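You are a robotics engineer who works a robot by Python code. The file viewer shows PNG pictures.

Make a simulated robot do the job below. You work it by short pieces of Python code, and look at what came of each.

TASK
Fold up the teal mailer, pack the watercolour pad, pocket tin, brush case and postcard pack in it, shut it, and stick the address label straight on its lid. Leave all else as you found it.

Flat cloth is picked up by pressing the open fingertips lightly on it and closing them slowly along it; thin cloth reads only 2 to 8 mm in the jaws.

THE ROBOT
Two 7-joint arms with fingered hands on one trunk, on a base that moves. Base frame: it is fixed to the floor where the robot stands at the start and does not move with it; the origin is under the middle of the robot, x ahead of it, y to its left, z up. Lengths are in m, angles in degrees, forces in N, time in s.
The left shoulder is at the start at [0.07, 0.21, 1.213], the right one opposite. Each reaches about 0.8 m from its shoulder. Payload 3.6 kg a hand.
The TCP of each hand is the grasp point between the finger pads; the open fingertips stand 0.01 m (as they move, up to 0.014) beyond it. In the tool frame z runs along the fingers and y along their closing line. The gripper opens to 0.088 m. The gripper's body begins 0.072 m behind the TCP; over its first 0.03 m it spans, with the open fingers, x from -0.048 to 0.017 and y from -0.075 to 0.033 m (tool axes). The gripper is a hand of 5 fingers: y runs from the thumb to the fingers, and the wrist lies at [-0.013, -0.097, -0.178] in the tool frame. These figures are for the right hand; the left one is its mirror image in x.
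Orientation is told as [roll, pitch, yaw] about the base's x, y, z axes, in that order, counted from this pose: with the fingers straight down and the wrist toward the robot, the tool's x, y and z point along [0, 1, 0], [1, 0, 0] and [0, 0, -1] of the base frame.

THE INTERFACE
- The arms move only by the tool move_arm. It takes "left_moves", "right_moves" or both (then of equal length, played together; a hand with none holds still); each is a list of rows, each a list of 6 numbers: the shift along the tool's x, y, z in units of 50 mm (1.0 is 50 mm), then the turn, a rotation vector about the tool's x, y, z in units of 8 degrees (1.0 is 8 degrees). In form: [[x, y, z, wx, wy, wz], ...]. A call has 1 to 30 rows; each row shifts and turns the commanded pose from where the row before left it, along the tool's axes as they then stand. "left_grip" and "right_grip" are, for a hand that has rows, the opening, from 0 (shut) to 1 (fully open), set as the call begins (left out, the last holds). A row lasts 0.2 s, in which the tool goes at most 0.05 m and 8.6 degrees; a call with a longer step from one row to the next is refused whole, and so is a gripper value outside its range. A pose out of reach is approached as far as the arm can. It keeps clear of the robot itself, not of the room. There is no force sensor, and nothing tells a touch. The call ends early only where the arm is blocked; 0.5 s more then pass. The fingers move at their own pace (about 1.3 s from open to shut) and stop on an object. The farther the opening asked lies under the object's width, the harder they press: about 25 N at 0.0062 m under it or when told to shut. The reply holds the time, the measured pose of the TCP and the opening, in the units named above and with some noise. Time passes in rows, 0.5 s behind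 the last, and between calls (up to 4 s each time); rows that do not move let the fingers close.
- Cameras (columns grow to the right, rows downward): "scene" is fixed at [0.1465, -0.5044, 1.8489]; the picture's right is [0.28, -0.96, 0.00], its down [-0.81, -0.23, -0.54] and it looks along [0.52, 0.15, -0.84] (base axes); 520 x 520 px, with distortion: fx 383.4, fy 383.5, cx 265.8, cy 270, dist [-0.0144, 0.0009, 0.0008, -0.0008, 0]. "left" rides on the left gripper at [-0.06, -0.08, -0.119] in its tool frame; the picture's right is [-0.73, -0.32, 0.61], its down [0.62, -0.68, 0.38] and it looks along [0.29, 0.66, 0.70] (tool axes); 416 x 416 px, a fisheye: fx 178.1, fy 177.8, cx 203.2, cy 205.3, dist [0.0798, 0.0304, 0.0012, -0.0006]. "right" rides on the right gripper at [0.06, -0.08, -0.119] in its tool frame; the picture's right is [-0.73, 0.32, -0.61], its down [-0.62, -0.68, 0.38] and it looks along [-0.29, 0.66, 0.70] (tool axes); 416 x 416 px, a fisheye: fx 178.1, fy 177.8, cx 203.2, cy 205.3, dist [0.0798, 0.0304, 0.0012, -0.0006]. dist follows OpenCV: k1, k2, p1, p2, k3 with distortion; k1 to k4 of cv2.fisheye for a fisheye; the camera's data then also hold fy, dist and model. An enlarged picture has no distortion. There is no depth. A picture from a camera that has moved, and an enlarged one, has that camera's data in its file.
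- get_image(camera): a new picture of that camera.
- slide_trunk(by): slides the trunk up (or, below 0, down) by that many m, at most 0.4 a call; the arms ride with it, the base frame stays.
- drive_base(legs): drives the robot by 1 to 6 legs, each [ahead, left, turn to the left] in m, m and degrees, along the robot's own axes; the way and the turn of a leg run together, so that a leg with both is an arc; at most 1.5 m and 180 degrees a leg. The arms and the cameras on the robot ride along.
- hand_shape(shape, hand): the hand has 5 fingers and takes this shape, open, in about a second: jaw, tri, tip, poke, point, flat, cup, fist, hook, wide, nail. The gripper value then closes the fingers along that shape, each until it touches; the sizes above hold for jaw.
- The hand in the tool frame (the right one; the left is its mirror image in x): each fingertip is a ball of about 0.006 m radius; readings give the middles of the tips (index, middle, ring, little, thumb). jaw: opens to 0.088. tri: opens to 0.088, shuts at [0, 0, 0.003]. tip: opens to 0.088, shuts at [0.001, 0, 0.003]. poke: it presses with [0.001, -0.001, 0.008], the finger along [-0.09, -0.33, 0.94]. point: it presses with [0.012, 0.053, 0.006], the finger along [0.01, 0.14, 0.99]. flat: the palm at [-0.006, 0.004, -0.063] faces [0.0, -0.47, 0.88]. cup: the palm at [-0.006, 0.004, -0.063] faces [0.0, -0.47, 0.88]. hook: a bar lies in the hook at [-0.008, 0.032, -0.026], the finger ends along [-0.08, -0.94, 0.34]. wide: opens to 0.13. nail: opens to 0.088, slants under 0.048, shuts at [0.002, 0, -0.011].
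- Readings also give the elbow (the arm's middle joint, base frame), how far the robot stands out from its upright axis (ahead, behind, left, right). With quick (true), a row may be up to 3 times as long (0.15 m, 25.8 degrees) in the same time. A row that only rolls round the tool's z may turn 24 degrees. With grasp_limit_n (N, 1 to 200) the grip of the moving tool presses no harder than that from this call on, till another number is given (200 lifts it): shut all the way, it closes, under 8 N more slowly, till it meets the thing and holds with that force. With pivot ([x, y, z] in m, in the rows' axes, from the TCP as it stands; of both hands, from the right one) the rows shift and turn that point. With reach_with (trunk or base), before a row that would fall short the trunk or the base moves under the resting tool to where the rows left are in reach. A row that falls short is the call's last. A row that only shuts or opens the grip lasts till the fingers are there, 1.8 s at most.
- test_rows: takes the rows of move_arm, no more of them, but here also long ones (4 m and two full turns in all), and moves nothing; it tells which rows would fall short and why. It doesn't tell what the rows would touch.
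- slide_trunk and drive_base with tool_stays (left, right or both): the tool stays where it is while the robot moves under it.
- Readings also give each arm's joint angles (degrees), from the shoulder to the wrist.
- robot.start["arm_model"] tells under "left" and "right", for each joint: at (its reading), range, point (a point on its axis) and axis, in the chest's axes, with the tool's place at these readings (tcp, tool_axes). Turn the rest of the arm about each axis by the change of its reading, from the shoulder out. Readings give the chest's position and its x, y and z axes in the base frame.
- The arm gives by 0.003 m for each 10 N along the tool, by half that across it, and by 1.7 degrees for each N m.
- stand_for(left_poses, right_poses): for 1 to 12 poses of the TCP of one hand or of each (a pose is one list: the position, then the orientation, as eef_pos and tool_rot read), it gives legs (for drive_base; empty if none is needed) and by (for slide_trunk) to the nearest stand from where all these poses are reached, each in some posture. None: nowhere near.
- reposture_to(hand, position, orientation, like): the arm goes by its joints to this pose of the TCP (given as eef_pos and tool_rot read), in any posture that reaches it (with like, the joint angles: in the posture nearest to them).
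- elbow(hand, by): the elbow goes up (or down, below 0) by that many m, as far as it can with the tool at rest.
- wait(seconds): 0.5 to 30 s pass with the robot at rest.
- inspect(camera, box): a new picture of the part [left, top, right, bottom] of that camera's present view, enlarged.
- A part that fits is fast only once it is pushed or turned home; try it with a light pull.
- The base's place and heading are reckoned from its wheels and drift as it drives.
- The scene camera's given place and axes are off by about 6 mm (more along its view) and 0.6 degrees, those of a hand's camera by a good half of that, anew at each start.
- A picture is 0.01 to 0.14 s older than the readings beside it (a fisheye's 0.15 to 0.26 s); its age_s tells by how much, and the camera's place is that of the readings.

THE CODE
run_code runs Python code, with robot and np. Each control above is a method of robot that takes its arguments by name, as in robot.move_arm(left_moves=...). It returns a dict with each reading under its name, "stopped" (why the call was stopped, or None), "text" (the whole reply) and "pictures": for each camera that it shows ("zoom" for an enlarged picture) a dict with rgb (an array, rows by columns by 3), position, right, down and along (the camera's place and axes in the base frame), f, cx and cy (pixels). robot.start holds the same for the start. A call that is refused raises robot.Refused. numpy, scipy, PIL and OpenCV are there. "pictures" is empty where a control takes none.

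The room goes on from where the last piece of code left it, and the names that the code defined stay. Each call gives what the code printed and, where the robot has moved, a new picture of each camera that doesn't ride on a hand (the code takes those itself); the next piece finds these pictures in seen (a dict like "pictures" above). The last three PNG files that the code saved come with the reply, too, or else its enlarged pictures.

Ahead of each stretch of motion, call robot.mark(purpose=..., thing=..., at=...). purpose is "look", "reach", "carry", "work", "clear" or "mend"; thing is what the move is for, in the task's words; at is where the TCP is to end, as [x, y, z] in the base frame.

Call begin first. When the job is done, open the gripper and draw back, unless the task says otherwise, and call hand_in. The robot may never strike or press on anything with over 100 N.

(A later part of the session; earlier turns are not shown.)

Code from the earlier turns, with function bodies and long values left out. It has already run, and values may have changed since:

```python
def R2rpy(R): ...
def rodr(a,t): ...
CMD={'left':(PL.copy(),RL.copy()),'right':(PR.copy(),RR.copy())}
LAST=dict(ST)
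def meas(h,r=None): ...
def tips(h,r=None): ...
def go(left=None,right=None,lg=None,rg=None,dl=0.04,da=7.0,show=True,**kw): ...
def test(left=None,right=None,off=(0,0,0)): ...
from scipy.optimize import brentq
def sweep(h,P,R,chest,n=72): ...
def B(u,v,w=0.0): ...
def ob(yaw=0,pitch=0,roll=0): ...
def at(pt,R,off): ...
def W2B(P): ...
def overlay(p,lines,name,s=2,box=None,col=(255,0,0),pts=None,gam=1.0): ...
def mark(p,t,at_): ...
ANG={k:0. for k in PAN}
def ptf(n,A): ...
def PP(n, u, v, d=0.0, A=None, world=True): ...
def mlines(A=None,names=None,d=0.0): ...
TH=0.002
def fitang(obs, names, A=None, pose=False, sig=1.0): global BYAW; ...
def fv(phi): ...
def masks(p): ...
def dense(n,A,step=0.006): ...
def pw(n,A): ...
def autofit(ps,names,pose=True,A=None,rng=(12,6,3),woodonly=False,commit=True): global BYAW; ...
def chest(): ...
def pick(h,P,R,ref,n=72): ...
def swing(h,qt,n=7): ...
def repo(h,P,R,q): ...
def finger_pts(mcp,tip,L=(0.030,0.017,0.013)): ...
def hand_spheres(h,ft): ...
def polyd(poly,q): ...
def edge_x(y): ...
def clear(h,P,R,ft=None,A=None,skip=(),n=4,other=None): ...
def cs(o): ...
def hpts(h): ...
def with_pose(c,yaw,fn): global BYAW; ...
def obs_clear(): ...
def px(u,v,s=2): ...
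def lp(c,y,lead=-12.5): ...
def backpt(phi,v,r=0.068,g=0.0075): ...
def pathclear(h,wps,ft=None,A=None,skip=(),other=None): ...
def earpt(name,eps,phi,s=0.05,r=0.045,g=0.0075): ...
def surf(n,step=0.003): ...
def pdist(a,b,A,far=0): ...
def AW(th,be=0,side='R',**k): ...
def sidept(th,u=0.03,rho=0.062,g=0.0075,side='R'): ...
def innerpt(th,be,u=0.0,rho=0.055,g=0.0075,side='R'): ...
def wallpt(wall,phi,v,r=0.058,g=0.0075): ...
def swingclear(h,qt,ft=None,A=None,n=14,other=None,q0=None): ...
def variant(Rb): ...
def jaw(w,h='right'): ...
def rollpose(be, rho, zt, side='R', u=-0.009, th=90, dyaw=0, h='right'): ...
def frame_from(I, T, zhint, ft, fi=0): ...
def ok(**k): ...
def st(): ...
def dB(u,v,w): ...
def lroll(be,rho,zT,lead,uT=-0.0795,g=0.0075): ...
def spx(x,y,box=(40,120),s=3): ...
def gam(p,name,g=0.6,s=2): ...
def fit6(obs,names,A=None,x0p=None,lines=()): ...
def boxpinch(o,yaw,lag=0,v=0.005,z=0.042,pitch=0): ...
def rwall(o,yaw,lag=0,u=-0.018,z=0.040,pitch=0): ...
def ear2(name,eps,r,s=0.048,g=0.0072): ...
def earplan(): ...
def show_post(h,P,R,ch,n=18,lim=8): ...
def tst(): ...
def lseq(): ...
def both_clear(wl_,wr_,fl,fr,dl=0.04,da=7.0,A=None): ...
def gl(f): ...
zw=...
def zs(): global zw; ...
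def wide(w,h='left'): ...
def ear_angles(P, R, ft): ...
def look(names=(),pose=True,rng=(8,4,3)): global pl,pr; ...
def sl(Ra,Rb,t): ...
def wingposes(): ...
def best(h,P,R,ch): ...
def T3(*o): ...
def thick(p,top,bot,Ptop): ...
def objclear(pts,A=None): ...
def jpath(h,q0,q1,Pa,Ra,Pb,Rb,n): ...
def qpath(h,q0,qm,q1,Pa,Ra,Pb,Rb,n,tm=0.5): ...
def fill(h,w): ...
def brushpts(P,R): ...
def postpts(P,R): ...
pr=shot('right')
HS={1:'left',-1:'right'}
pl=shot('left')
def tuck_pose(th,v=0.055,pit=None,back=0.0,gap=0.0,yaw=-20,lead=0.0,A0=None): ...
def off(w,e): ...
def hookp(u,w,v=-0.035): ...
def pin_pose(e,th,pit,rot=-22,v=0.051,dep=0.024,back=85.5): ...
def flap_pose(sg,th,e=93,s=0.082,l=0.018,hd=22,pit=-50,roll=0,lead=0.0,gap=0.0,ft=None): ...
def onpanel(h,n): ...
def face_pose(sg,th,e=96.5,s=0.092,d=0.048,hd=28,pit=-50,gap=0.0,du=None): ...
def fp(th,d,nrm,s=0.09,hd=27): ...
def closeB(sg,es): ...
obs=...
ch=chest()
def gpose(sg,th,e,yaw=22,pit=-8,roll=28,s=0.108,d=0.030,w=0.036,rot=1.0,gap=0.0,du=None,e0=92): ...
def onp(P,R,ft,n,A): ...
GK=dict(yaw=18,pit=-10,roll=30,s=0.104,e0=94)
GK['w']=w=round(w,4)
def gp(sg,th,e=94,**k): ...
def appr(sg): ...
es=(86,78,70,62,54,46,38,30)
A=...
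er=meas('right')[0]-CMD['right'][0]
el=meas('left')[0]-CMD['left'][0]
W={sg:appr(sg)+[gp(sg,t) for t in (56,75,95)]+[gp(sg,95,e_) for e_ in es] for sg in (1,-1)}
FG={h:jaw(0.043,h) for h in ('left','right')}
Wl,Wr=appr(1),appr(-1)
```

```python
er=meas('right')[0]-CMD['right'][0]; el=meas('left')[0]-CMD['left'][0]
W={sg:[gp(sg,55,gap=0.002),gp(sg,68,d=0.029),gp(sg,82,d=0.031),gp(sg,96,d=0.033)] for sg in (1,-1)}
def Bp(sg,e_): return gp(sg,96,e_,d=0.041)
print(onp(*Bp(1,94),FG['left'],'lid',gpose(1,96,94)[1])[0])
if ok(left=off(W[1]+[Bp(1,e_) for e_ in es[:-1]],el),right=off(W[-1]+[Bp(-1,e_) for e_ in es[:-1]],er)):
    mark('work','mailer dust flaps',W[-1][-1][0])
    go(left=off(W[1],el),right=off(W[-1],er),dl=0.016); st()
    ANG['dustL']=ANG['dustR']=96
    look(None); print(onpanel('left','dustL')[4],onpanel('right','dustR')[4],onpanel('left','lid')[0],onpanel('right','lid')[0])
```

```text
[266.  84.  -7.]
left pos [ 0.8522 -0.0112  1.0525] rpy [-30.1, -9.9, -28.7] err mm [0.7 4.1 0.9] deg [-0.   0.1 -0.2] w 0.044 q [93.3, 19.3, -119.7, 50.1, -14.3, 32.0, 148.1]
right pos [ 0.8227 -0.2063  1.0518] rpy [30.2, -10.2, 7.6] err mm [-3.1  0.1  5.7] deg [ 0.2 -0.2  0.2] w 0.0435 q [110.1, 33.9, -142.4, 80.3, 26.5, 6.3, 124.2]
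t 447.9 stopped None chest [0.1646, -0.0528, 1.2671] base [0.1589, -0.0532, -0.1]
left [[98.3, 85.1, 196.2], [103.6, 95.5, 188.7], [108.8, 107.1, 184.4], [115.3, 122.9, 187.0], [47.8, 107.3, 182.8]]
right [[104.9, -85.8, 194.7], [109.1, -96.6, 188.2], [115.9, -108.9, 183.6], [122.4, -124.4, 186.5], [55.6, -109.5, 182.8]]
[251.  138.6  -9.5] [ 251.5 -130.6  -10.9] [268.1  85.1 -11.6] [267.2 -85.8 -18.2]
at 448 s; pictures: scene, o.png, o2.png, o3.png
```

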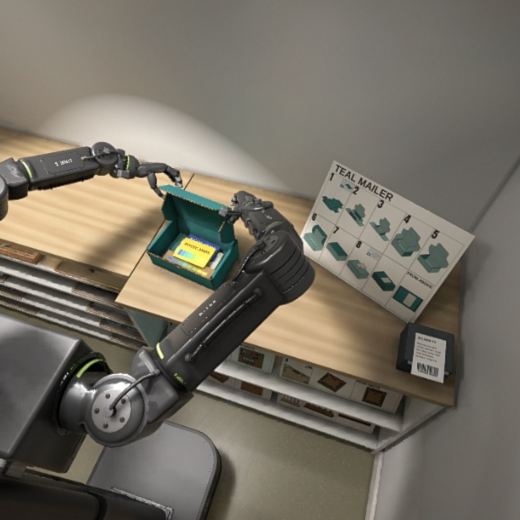

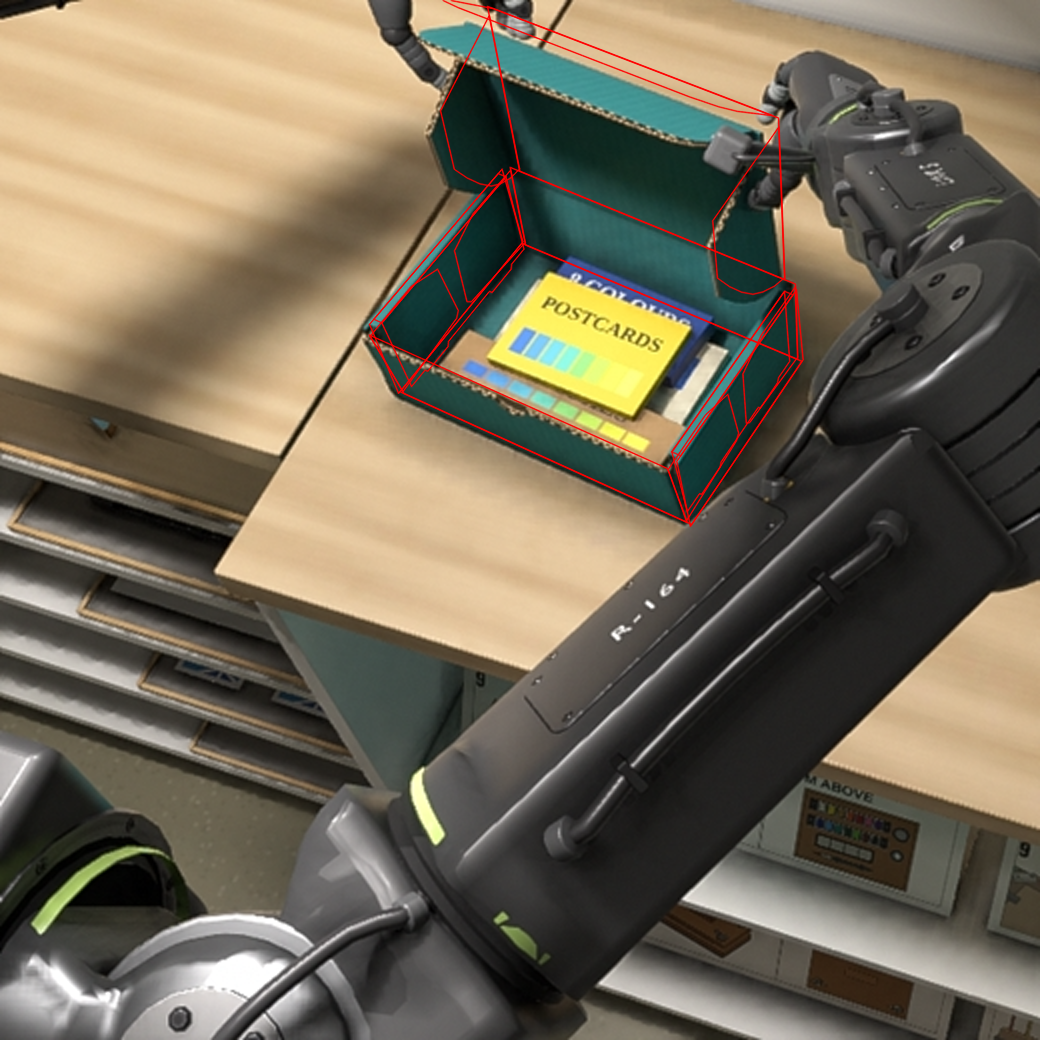

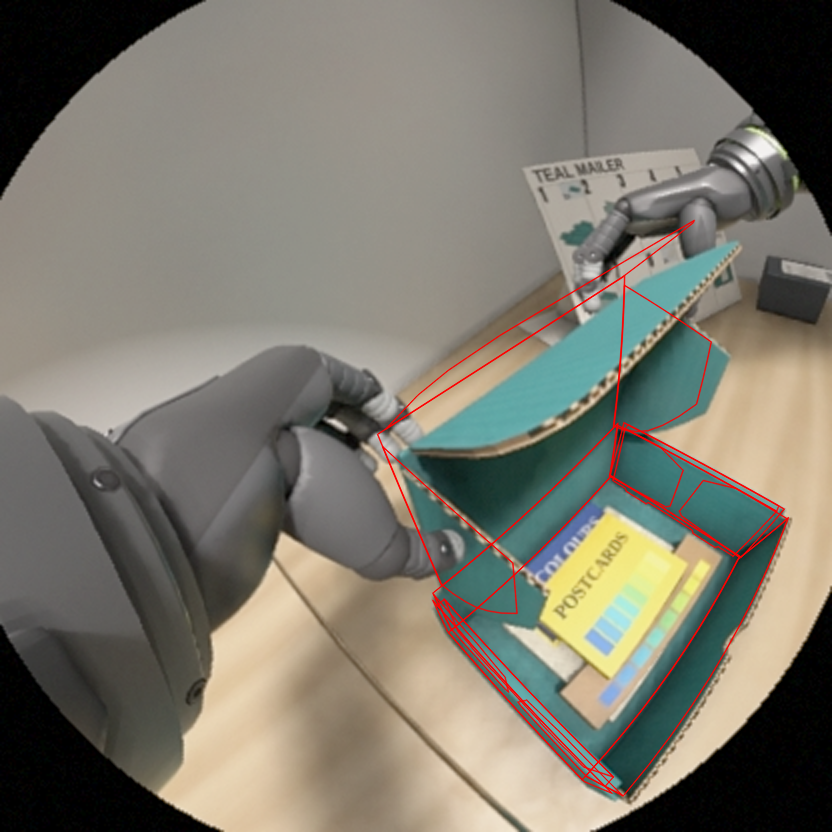

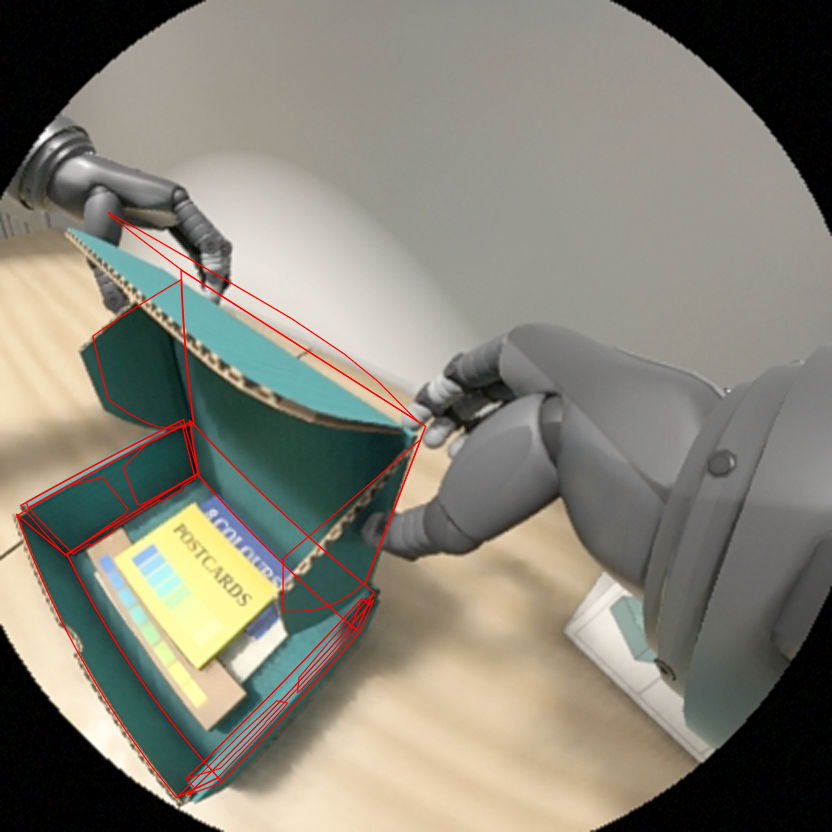

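```python
obs=[(zw,px(395,394),'base',(-71.5,112.8)),(zw,px(363,338),'front',(-145,109.5)),(zw,px(668,470),'front',(-145,-109.5)),(zw,px(688,526),'base',(-71.5,-112.8)),(zw,px(427,136),'dustL',(255.5,167.5)),(zw,px(445,187),'dustL',(207,167.5)),(zw,px(709,246),'dustR',(255.5,-167.5)),(zw,px(717,296),'dustR',(207,-167.5)),(zw,px(470,21),'lid',(285,101.7)),
(pl,px(729,355),'dustR',(255.5,-167.5)),(pl,px(704,412),'dustR',(207,-167.5)),(pr,px(80,351),'dustL',(255.5,167.5)),(pr,px(103,409),'dustL',(207,167.5)),(pr,px(277,591),'dustR',(255.5,-167.5)),(pr,px(286,634),'dustR',(207,-167.5)),(pr,px(417,428),'lid',(285,-101.7)),(pr,px(17,519),'front',(-145,109.5)),(pr,px(315,417),'tuck',(334,-97.5))]
A=dict(ANG); A.update(lid=8,dustL=92,dustR=92)
A=fitang(obs,['lid','tuck','dustL','dustR'],A=A,pose=True); ANG.update(A); print(180-A['back']-A['lid'])
print(onpanel('left','dustL')[4],onpanel('right','dustR')[4],onpanel('left','lid')[0],onpanel('right','lid')[0])
er=meas('right')[0]-CMD['right'][0]; el=meas('left')[0]-CMD['left'][0]
for sg in (1,-1): print(W2B(Bp(sg,86)[0])-W2B(meas(HS[sg])[0]))
overlay(pr,mlines(ANG),'o3.png',2,gam=0.7,pts=tips('right'))
```

```text
{'lid': np.float64(5.1), 'tuck': np.float64(53.5), 'dustL': np.float64(97.8), 'dustR': np.float64(89.4)} [ 0.7599 -0.0918  0.8615] -9.62 res [ 0.4  0.1  1.  -0.1 -0.8 -1.4  1.2 -1.5  1.4 -3.   1.6 -1.7  1.8 -2.2
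  2.  -1.3 -0.9 -0.8 -1.5 -2.1 -0.1 -1.4 -2.3 -0.5 -1.8  0.4 -2.   1.5
 -1.6 -1.1 -7.7  3.6 -2.5 -1.8  3.9  2.1]
89.36863395067806
[253.8 126.4  -6.3] [ 253.7 -122.8  -10.3] [266.6  81.6 -25. ] [265.2 -89.4 -28.8]
[-0.0238  0.0022 -0.0042]
[-0.0253  0.0053 -0.0035]
at 448 s; pictures: o3.png
```

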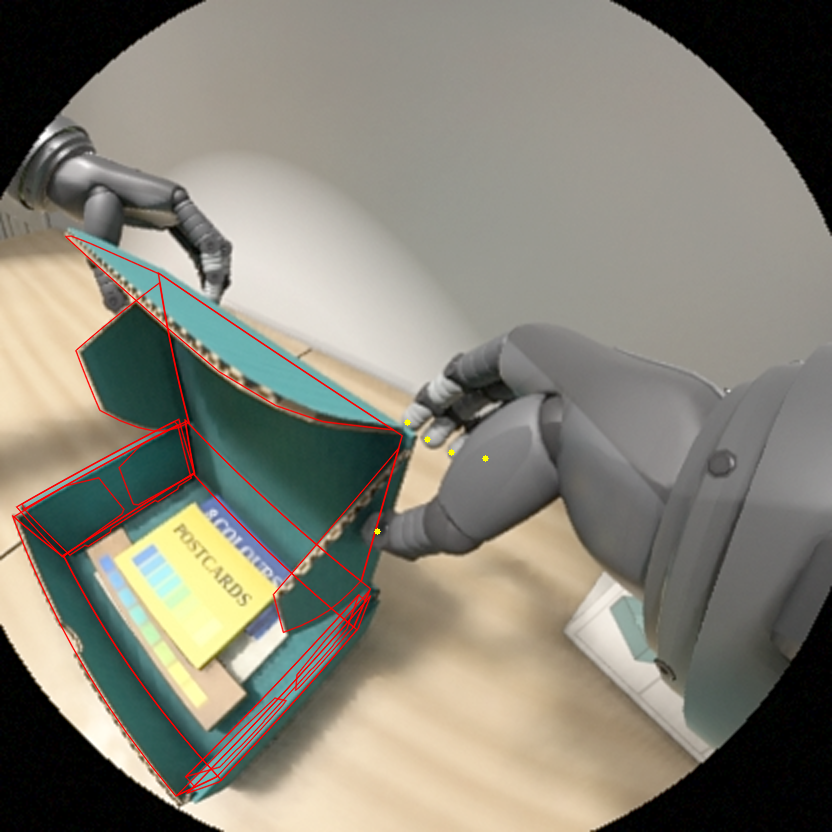

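```python
es=(92,86,79,72,65,58)
wl_=[Bp(1,e_) for e_ in es]; wr_=[Bp(-1,e_) for e_ in es]
if ok(left=off(wl_+[Bp(1,48),Bp(1,38)],el),right=off(wr_+[Bp(-1,48),Bp(-1,38)],er)):
    mark('work','mailer lid',Bp(-1,38)[0])
    go(left=off(wl_,el),right=off(wr_,er),dl=0.025,da=7.5); st()
    ANG['lid']=180-ANG['back']-54; ANG['dustL']=ANG['dustR']=95; look(None)
```

```text
left pos [0.7781 0.0033 1.026 ] rpy [-15.6, -43.5, -34.4] err mm [-1.7  4.2  2.7] deg [0.  0.2 0. ] w 0.0452 q [55.4, 42.7, -73.5, 89.9, -32.8, 1.5, 108.9]
right pos [ 0.7495 -0.1878  1.0238] rpy [15.7, -43.9, 15.4] err mm [-3.5  0.9  5.3] deg [ 0.2 -0.1  0.3] w 0.0434 q [58.0, 55.9, -84.8, 106.7, -37.7, -25.3, 120.3]
t 450.3 stopped None chest [0.1617, -0.0545, 1.2647] base [0.1589, -0.0532, -0.1]
left [[20.3, 81.9, 183.4], [26.8, 94.4, 179.6], [33.5, 106.0, 179.2], [37.2, 121.9, 185.1], [-16.0, 102.9, 142.5]]
right [[22.3, -83.1, 179.7], [29.6, -93.8, 176.9], [37.7, -106.1, 177.2], [41.3, -121.7, 183.3], [-12.3, -103.8, 140.2]]
at 450 s; pictures: scene, o.png, o2.png, o3.png
```

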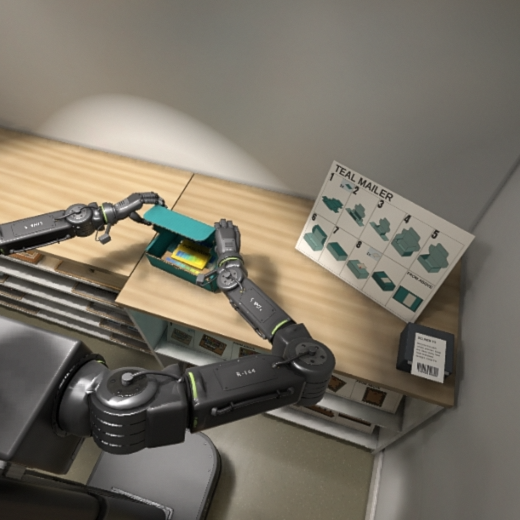

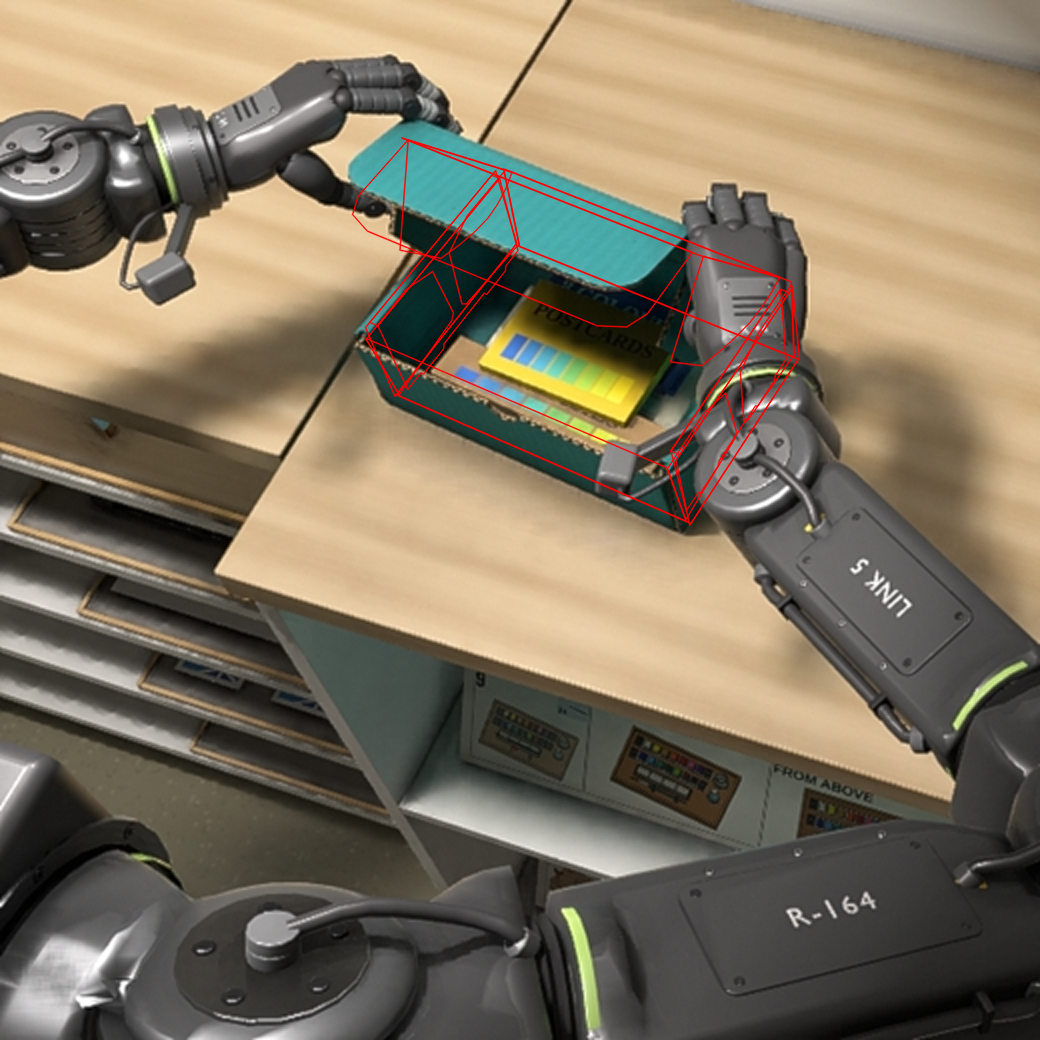

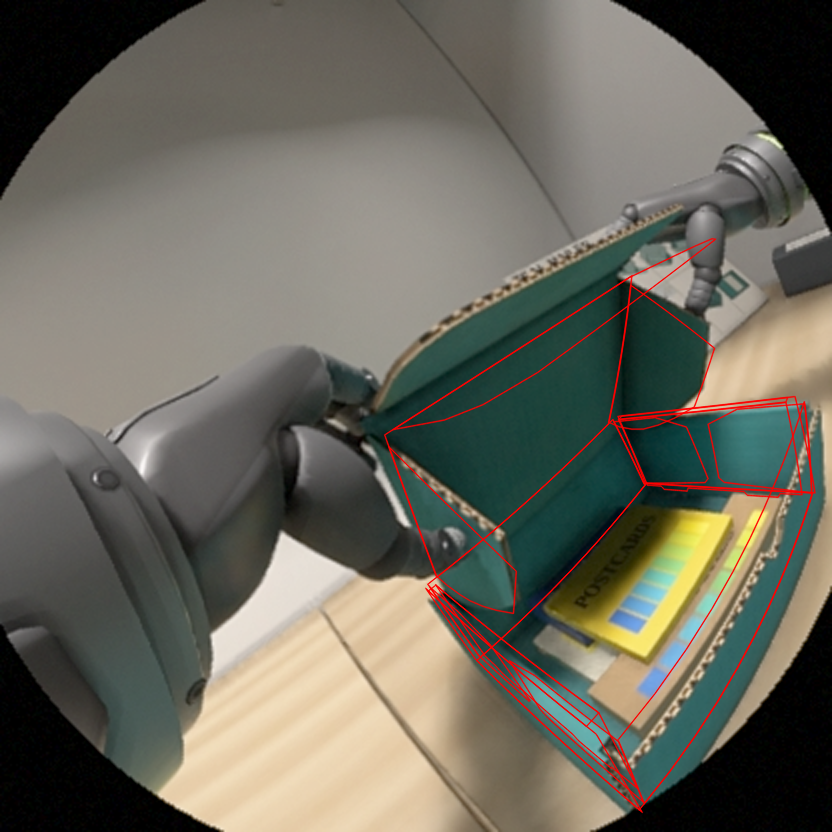

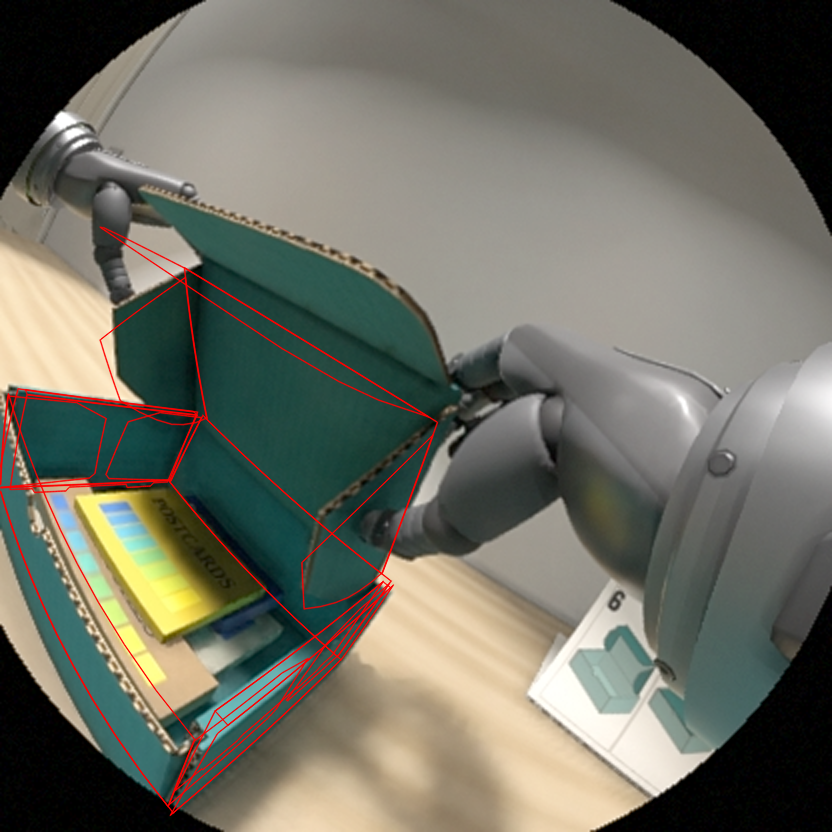

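```python
obs=[(zw,px(386,400),'base',(-71.5,112.8)),(zw,px(353,344),'front',(-145,109.5)),(zw,px(685,532),'base',(-71.5,-112.8)),(zw,px(408,121),'lid',(285,101.7)),(zw,px(650,273),'tuck',(334,-97.5)),(zw,px(349,168),'tuck',(334,97.5)),
(pl,px(709,324),'dustR',(255.5,-167.5)),(pl,px(700,393),'dustR',(207,-167.5)),(pl,px(503,537),'dustL',(255.5,167.5)),(pl,px(515,608),'dustL',(207,167.5)),(pr,px(113,308),'dustL',(255.5,167.5)),(pr,px(117,374),'dustL',(207,167.5)),(pr,px(317,515),'dustR',(255.5,-167.5)),(pr,px(308,598),'dustR',(207,-167.5)),(pr,px(202,261),'lid',(285,101.7)),(pr,px(457,397),'lid',(285,-101.7)),(pl,px(362,418),'lid',(285,101.7))]
A=dict(ANG); A.update(lid=28)
A=fitang(obs,['lid','tuck','dustL','dustR','back'],A=A,pose=True); ANG.update(A); e_now=180-A['back']-A['lid']; print(e_now)
print(onpanel('left','dustL')[4],onpanel('right','dustR')[4],onpanel('left','lid')[0],onpanel('right','lid')[0])
overlay(pr,mlines(ANG),'o3.png',2,gam=0.7,pts=tips('right')); overlay(zw,mlines(ANG),'o.png',2)
def swing(P,R,de):
    H=PP('back',0.1465,0); Q=rodr(dB(0,1,0),np.radians(-de)); return H+Q@(P-H),Q@R
for de in (0,10,20,28,34):
    A=dict(ANG); A['lid']+=de
    print(de,[cs([c for c in clear(h,*swing(*meas(h),de),None,A,n=12) if c[1][:3] not in ('dus','lid','tuc')][:2]) for h in ('left','right')])
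print(test(left=[swing(*CMD['left'],d) for d in (8,16,24,32)],right=[swing(*CMD['right'],d) for d in (8,16,24,32)])[:300])
```

```text
{'lid': np.float64(28.6), 'tuck': np.float64(50.8), 'dustL': np.float64(95.4), 'dustR': np.float64(95.0), 'back': np.float64(88.6)} [ 0.7528 -0.0894  0.8615] -9.3 res [ 0.9  1.4  1.8  1.3 -0.5 -0.6 -3.4 -2.2 -0.7  2.6  2.7 -3.  -1.4 -0.9
 -1.1 -2.1 -2.2 -0.5 -1.5 -3.5 -3.7  2.  -1.7  3.2  0.8  3.4 -2.2 -3.
 -2.  -2.6 -1.9  0.5  1.  -2.4]
62.80050355855577
[242.9 143.5  -4.1] [ 239.7 -142.1   -6.8] [262.7  80.6  -8.8] [259.  -84.3  -8.1]
0 ['stripL/th4:59 innerL/th4:59', 'stripR/th4:56 innerR/th4:56']
10 ['stripL/th4:43 innerL/th4:43', 'stripR/th4:41 innerR/th4:41']
20 ['stripL/th4:27 innerL/th4:27', 'stripR/th4:25 innerR/th4:25']
28 ['stripL/th2:12 sideL/th2:12', 'sideR/th2:10 stripR/th2:10']
34 ['stripL/th2:-1 sideL/th2:-1', 'stripR/th2:-2 sideR/th2:-2']
every row is in reach
left fingertips at the last pose, as now bent (base frame): [[0.747, -0.007, 1.005], [0.757, 0.003, 1.004], [0.765, 0.015, 1.006], [0.767, 0.03, 1.012], [0.743, 0.015, 0.951]]
right fingertips at the last pose, as now bent (base frame): [[0.723, -0.17, 1.003], [0.73, -0.182, 1.
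at 450 s; pictures: scene, o3.png, o.png
```

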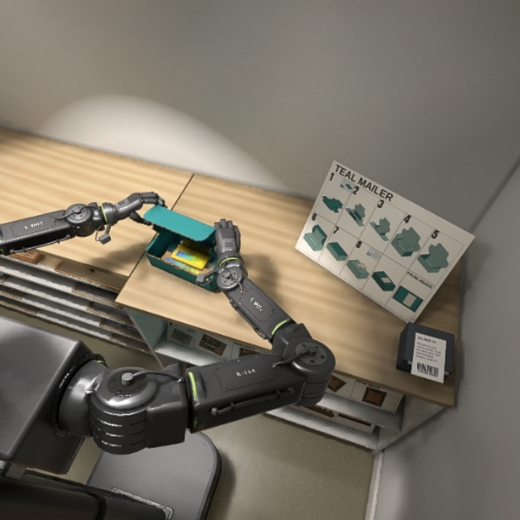

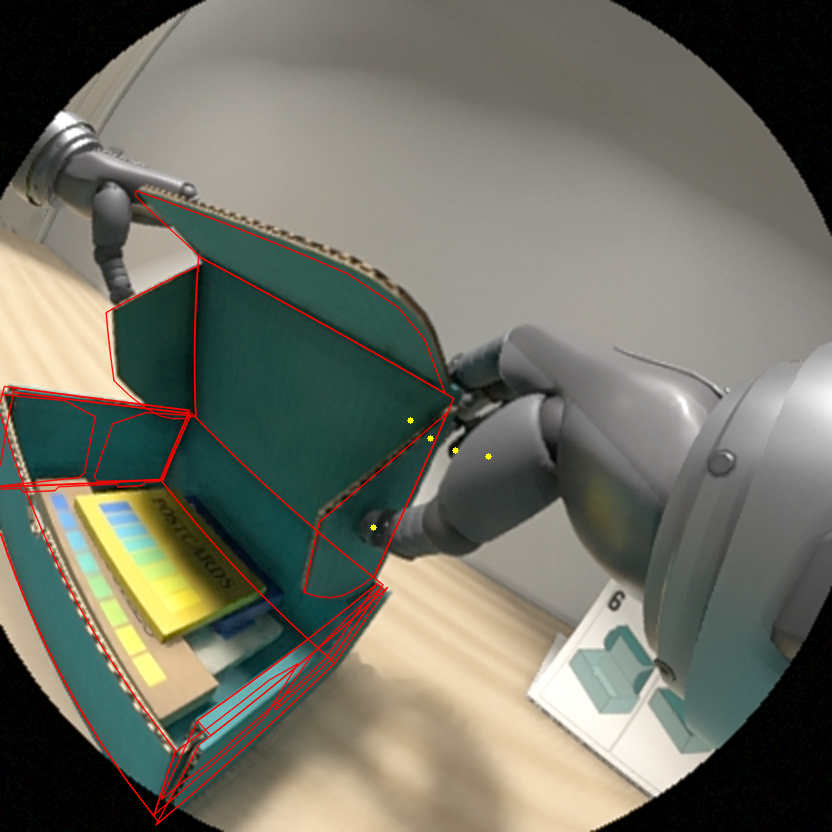

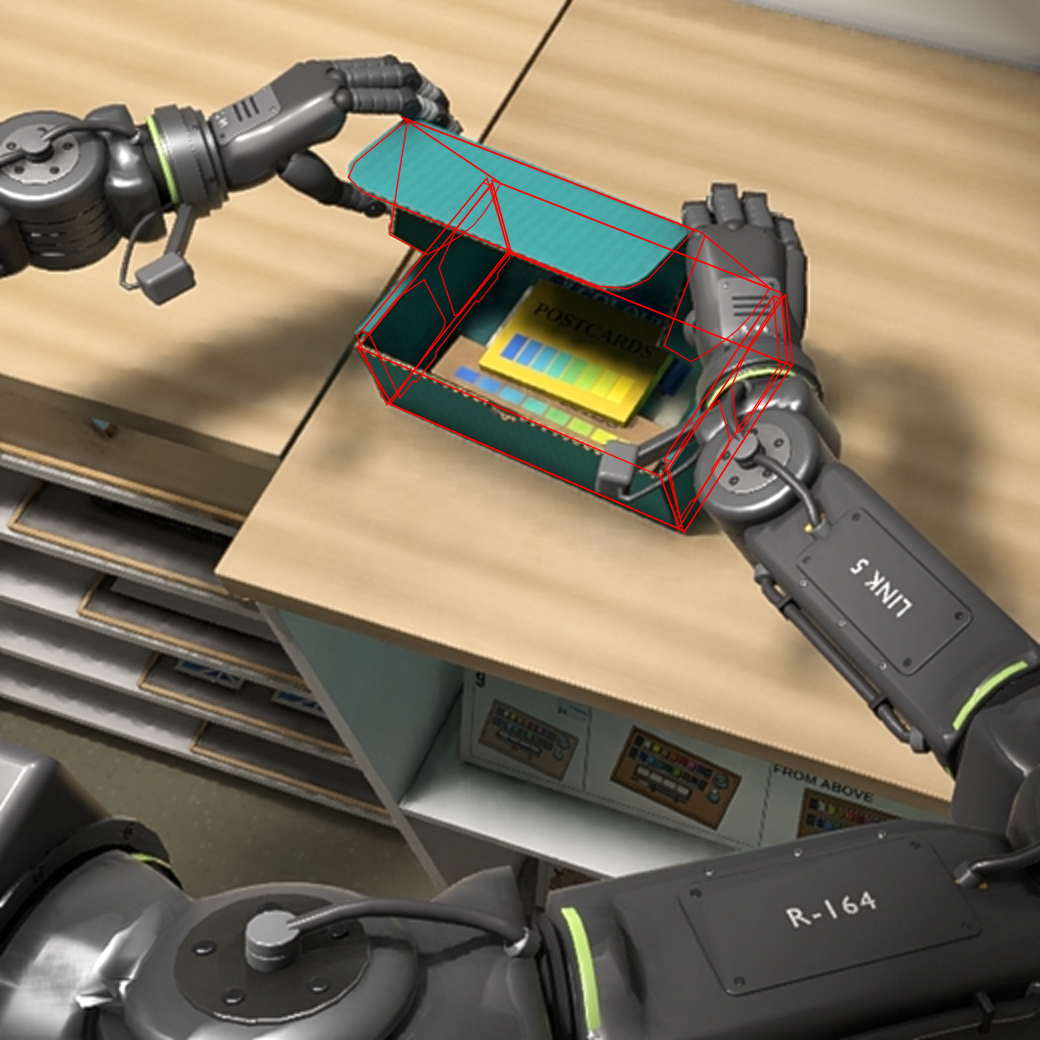

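```python
er=meas('right')[0]-CMD['right'][0]; el=meas('left')[0]-CMD['left'][0]
FL=np.array(LAST['left_fingertips']); FR=np.array(LAST['right_fingertips']); FN={'left':FL,'right':FR}
def lidA(e_,**k):
    A=dict(ANG); A['lid']=180-A['back']-e_; A.update(k); return A
def low(sg,e_,wt,vt,drot):
    h=HS[sg]; R=rodr(dB(0,1,0),np.radians(-drot))@meas(h)[1]; A=lidA(e_)
    def gap(u):
        P,_=at(B(u,sg*vt,wt),R,FN[h][4]); Rn,t=ptf('lid',A); return ((W2B(P+R@FN[h][0])-[0,0,TH/2]-t)@Rn)[2]+0.0083
    u=brentq(gap,-0.1,0.1); return at(B(u,sg*vt,wt),R,FN[h][4]),A
for e_,wt,vt,dr in ((62.8,0.141,0.1035,0),(55,0.126,0.104,1),(47,0.111,0.105,2),(40,0.097,0.107,3),(35,0.087,0.110,4)):
    (P,R),A=low(1,e_,wt,vt,dr); print(e_,np.round(W2B(P+FL@R.T)[[0,4]],3).tolist(),onp(P,R,FL,'lid',A)[0],onp(P,R,FL,'dustL',A)[4],cs(clear('left',P,R,FL,A,n=5,skip=('idx6','th4'))))
def tk_pose(e_,th,wj=0.052,dt=0.042,gapf=0.0,gapt=0.0,v=0.0,yaw=0,du=0.002):
    A=lidA(e_,tuck=th,dustL=88,dustR=88); ft=jaw(wj)
    T=PP('tuck',0.285+dt,v,-(0.0072+gapt),A)+dB(du,0,0)
    def g(p):
        P,R=at(T,ob(yaw,p,0),ft[4]); Rn,t=ptf('lid',A); return ((W2B(P+ft[:3]@R.T-dB(du,0,0))-[0,0,TH/2]-t)@Rn)[:,2].max()+0.0072+gapf
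    p=brentq(g,-60,30); return at(T,ob(yaw,p,0),ft[4]),A,ft
ch=chest(); Lend=low(1,35,0.087,0.110,4)[0]
for e_,th,gf in ((35,50,0.006),(35,70,0.004),(35,90,0.002),(35,103,0),(28,103,0),(21,103,0)):
    (P,R),A,ft=tk_pose(e_,th,gapf=gf); s=[x for x in sweep('right',P,R,ch,36) if x[1][5]<0 and x[0]>5 and x[1][2]<0]
    print(e_,th,np.round(R2rpy(R)),onp(P,R,ft,'lid',A)[1],cs(clear('right',P,R,ft,A,n=4,skip=('th4','mid6','idx6','ring6'),other=Lend+(FL,))),[(int(x[1][0]),int(x[0])) for x in s][::2])
```

```text
62.8 [[0.028, 0.082, 0.182], [-0.008, 0.104, 0.141]] [261.  82.  -8.] [241. 144.  -6.] lid/idx5:3 dustL/th3:4 tuck/idx1:6 stripL/th3:61 innerL/th3:61
55 [[0.019, 0.083, 0.167], [-0.016, 0.104, 0.126]] [252.  83.  -8.] [239. 146.  -7.] lid/idx1:3 tuck/idx1:4 dustL/th3:4 stripL/th3:45 innerL/th3:46
47 [[0.013, 0.084, 0.153], [-0.022, 0.105, 0.111]] [244.  84.  -8.] [237. 147.  -8.] lid/mid6:3 dustL/mid6:5 tuck/idx1:8 stripL/th3:30 sideL/th3:30
40 [[0.01, 0.086, 0.14], [-0.024, 0.107, 0.097]] [236.  86.  -8.] [234. 147. -10.] lid/mid6:3 dustL/mid6:3 tuck/idx0:14 stripL/th3:16 sideL/th3:16
35 [[0.01, 0.089, 0.13], [-0.023, 0.11, 0.087]] [229.  89.  -8.] [232. 147. -13.] lid/mid6:2 dustL/mid6:2 sideL/th3:6 stripL/th3:6 innerL/th3:9
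35 50 [-0. -5. -9.] [266.  -9. -14.] tuck/th3:8 lid/mid5:13 dustR/lit6:63 front/th3:78 [(115, 10), (103, 11)]
35 70 [  0. -15.  -9.] [262.  -9. -12.] tuck/th3:8 lid/idx5:11 dustR/lit6:62 front/th3:63 [(112, 10)]
35 90 [  0. -19.  -9.] [252.  -9. -10.] tuck/th3:7 lid/idx5:9 front/th3:51 dustR/lit6:61 [(108, 10)]
35 103 [ -0. -17.  -9.] [240.  -9.  -8.] tuck/th3:6 lid/idx5:7 front/th3:46 dustR/lit6:61 [(108, 9), (96, 5)]
28 103 [  0. -24.  -9.] [240.  -9.  -8.] tuck/th3:6 lid/idx5:7 front/th3:28 dustR/lit6:61 [(103, 5), (11, 10)]
21 103 [ -0. -31.  -9.] [240.  -9.  -8.] tuck/th3:6 lid/idx5:7 front/th3:10 oth_cam/cam:49 [(20, 7), (10, 17)]
at 450 s; pictures: none, as the robot has not moved
```

```python
seq=((55,0.126,0.104,1),(47,0.111,0.105,2),(40,0.097,0.107,3),(35,0.087,0.110,4))
wl_=[low(1,*s)[0] for s in seq]; wr_=[low(-1,*s)[0] for s in seq]
wl_.append((wl_[-1][0]+[0,0,-0.005],wl_[-1][1])); wr_.append(wr_[-1])
wr_=[(P+[0,0,0.002],R) for P,R in wr_]
if ok(left=off(wl_,el),right=off(wr_,er)):
    go(left=off(wl_,el),right=off(wr_,er),dl=0.025); st()
    ANG.update(lidA(34,dustL=88,dustR=88)); look(None)
```

```text
left pos [0.763  0.0144 0.9672] rpy [-13.4, -47.2, -36.2] err mm [-1.9  4.5  3.2] deg [-0.2  0.  -0.2] w 0.0401 q [34.1, 36.1, -51.6, 84.3, -37.6, 11.6, 93.8]
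right pos [ 0.735  -0.1896  0.9717] rpy [13.7, -47.6, 16.9] err mm [-1.9  1.6  3.2] deg [0.3 0.  0.1] w 0.0434 q [45.2, 53.3, -79.3, 101.8, -62.1, -27.0, 134.2]
t 452.3 stopped None chest [0.1619, -0.0528, 1.2666] base [0.1589, -0.0532, -0.1]
left [[9.3, 89.1, 124.9], [16.0, 100.8, 121.2], [19.2, 115.7, 116.2], [22.7, 131.1, 122.9], [-20.3, 111.9, 85.5]]
right [[13.9, -88.6, 128.8], [21.3, -99.3, 126.4], [29.4, -111.7, 127.2], [32.4, -127.3, 133.4], [-18.0, -108.9, 86.9]]
at 452 s; pictures: scene, o.png, o2.png, o3.png
```

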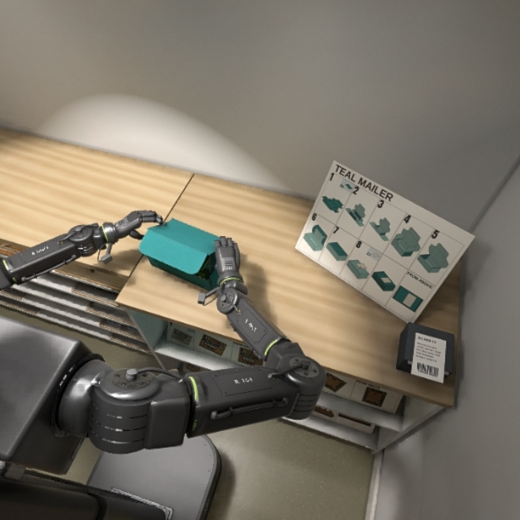

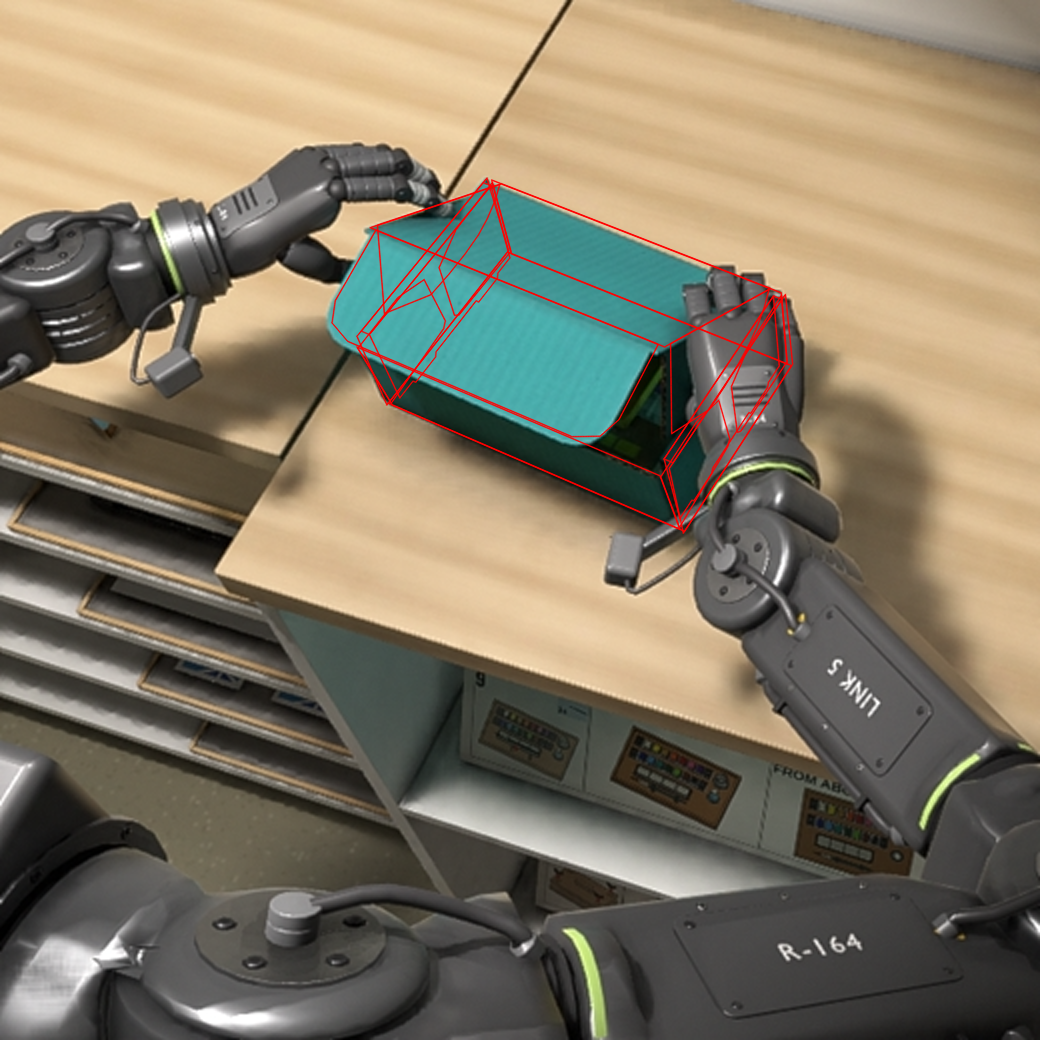

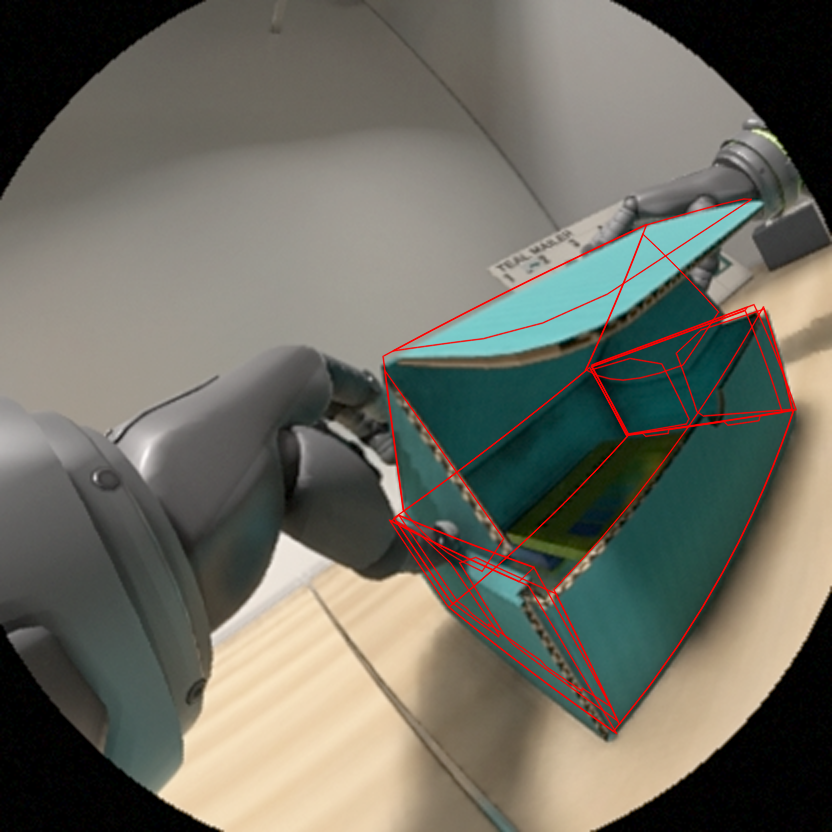

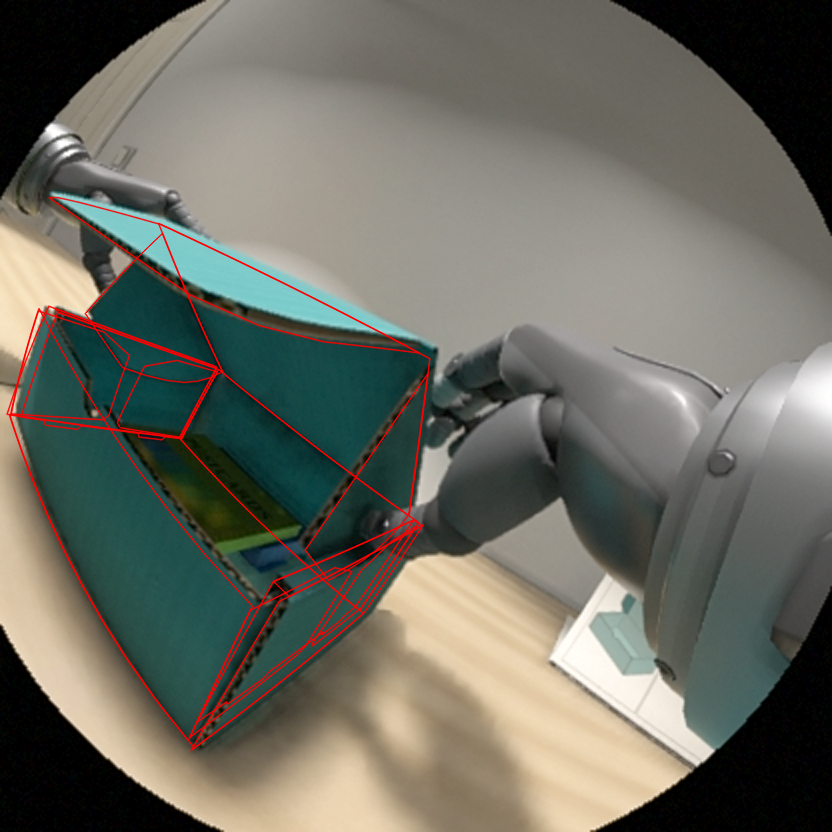

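```python
er=meas('right')[0]-CMD['right'][0]; el=meas('left')[0]-CMD['left'][0]; ch=chest()
FL=np.array(LAST['left_fingertips']); Lm=meas('left')+(FL,)
def tk_pose(e_,th,wj=0.052,dt=0.042,gapf=0.0,gapt=0.0,v=0.0,yaw=18,roll=0,du=0.002):
    A=lidA(e_,tuck=th,dustL=88,dustR=88); ft=jaw(wj)
    T=PP('tuck',0.285+dt,v,-(0.0072+gapt),A)+dB(du,0,0)
    RR_=lambda p: rodr(dB(0,1,0),np.radians(p))@ob(yaw,0,roll)
    def g(p):
        P,R=at(T,RR_(p),ft[4]); Rn,t=ptf('lid',A); return ((W2B(P+ft[:3]@R.T-dB(du,0,0))-[0,0,TH/2]-t)@Rn)[:,2].max()+0.0072+gapf
    p=brentq(g,-60,30); return at(T,RR_(p),ft[4]),A,ft
for yaw,roll in ((18,0),(15,10),(25,8)):
  for e_,th,gf in ((34,50,0.006),(34,103,0),(21,103,0)):
    (P,R),A,ft=tk_pose(e_,th,gapf=gf,yaw=yaw,roll=roll); s=[x for x in sweep('right',P,R,ch,36) if x[1][5]<0 and x[0]>5 and x[1][2]<0]
    print(yaw,roll,e_,th,np.round(R2rpy(R)),onp(P,R,ft,'lid',A)[:3].tolist(),cs(clear('right',P,R,ft,A,n=4,skip=('th4','mid6','idx6','ring6'),other=Lm)),[(int(x[1][0]),int(x[0])) for x in s][::2])
```

```text
18 0 34 50 [ -3. -10.   9.] [[273.0, 24.0, -14.0], [269.0, 11.0, -17.0], [268.0, -2.0, -22.0]] tuck/th3:8 lid/idx5:13 oth_idx3/idx4:64 dustL/idx5:71 [(116, 8), (104, 19), (88, 9)]
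18 0 34 103 [ -8. -23.  10.] [[249.0, 24.0, -8.0], [246.0, 11.0, -12.0], [246.0, -2.0, -17.0]] tuck/th3:6 lid/idx5:7 front/th3:43 oth_idx4/idx4:55 [(107, 7), (95, 10), (80, 5), (21, 8), (13, 12)]
18 0 21 103 [-13. -35.  13.] [[249.0, 24.0, -8.0], [246.0, 11.0, -12.0], [246.0, -2.0, -17.0]] tuck/th3:6 lid/idx5:6 front/th3:9 oth_idx6/idx4:56 [(45, 5), (29, 12), (17, 21), (7, 20), (0, 6)]
15 10 34 50 [ 8. -8.  6.] [[271.0, 21.0, -14.0], [266.0, 8.0, -15.0], [264.0, -6.0, -18.0]] tuck/th3:8 lid/idx5:13 oth_idx4/idx6:67 dustL/idx5:75 [(112, 12), (98, 25), (81, 15), (62, 6)]
15 10 34 103 [  4. -20.   7.] [[247.0, 21.0, -8.0], [242.0, 8.0, -10.0], [240.0, -6.0, -13.0]] tuck/th3:6 lid/idx5:7 front/th3:43 oth_idx6/idx6:58 [(104, 11), (90, 18), (73, 14), (55, 11), (39, 10), (26, 10), (18, 12), (12, 8)]
15 10 21 103 [  0. -33.   9.] [[247.0, 21.0, -8.0], [242.0, 8.0, -10.0], [240.0, -6.0, -13.0]] tuck/th3:6 lid/idx5:7 front/th3:9 oth_idx6/idx5:59 [(94, 6), (81, 7), (64, 9), (46, 13), (30, 19), (17, 25), (8, 23), (2, 9)]
25 8 34 50 [  2. -12.  16.] [[278.0, 32.0, -14.0], [272.0, 19.0, -17.0], [268.0, 6.0, -22.0]] tuck/th3:8 lid/idx5:13 oth_idx3/idx5:61 dustL/idx5:65 [(112, 11), (98, 27), (80, 18), (61, 10)]
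25 8 34 103 [ -5. -26.  19.] [[256.0, 32.0, -8.0], [251.0, 19.0, -13.0], [249.0, 6.0, -19.0]] tuck/th3:6 lid/idx5:6 front/th3:42 oth_idx5/idx6:51 [(102, 10), (89, 17), (72, 16), (53, 15), (36, 16), (24, 17), (15, 19), (9, 8)]
25 8 21 103 [-13. -37.  23.] [[256.0, 32.0, -8.0], [250.0, 19.0, -12.0], [249.0, 6.0, -18.0]] tuck/th3:6 lid/idx5:6 front/th3:8 oth_idx6/idx5:54 [(79, 6), (62, 11), (44, 17), (27, 25), (15, 32), (5, 24), (0, 9)]
at 452 s; pictures: none, as the robot has not moved
```

```python
TK=dict(yaw=18,roll=14)
(P4,R4),A4,ft=tk_pose(34,50,gapf=0.010,gapt=0.008,**TK); Rc=CMD['right'][1]
wr_=[at(B(-0.020,-0.126,0.108),sl(Rc,R4,0.08),ft[4])+(0.025,),at(B(-0.045,-0.13,0.168),sl(Rc,R4,0.5),ft[4]),at(B(-0.075,-0.06,0.188),sl(Rc,R4,0.9),ft[4]),(P4+[0,0,0.008],R4,0.03),(P4,R4,0.01)]
sv=CMD['right']; CMD['right']=wr_[0][:2]; print(pathclear('right',wr_[1:],ft,other=Lm)); CMD['right']=sv
rest=[tk_pose(e_,th,gapf=gf,**TK)[0] for e_,th,gf in ((34,65,0.005),(34,85,0.003),(34,103,0),(28,103,0),(21,103,0))]
if ok(right=off(wr_+rest,er)):
    mark('reach','mailer tuck flap',P4)
    go(right=off(wr_,er),rg=0.052/0.088); st(); look(None)
```

```text
tuck/th4:8 at 17/18
right pos [ 0.6979 -0.0713  1.0253] rpy [12.0, -7.4, 9.1] err mm [-5.5  1.7  4.8] deg [ 0.4 -0.3  0.3] w 0.0529 q [91.0, 32.8, -106.8, 110.6, 38.4, -54.8, 93.5]
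t 455.8 stopped None chest [0.1627, -0.0513, 1.2672] base [0.1589, -0.0532, -0.1]
left [[10.0, 89.3, 123.5], [16.7, 101.0, 119.8], [19.8, 115.9, 114.7], [23.4, 131.3, 121.4], [-20.4, 110.4, 85.5]]
right [[-28.3, 24.7, 166.2], [-23.5, 11.6, 163.8], [-19.5, -2.2, 163.2], [-12.9, -16.5, 170.5], [-88.0, 0.1, 156.3]]
at 456 s; pictures: scene, o.png, o2.png, o3.png
```

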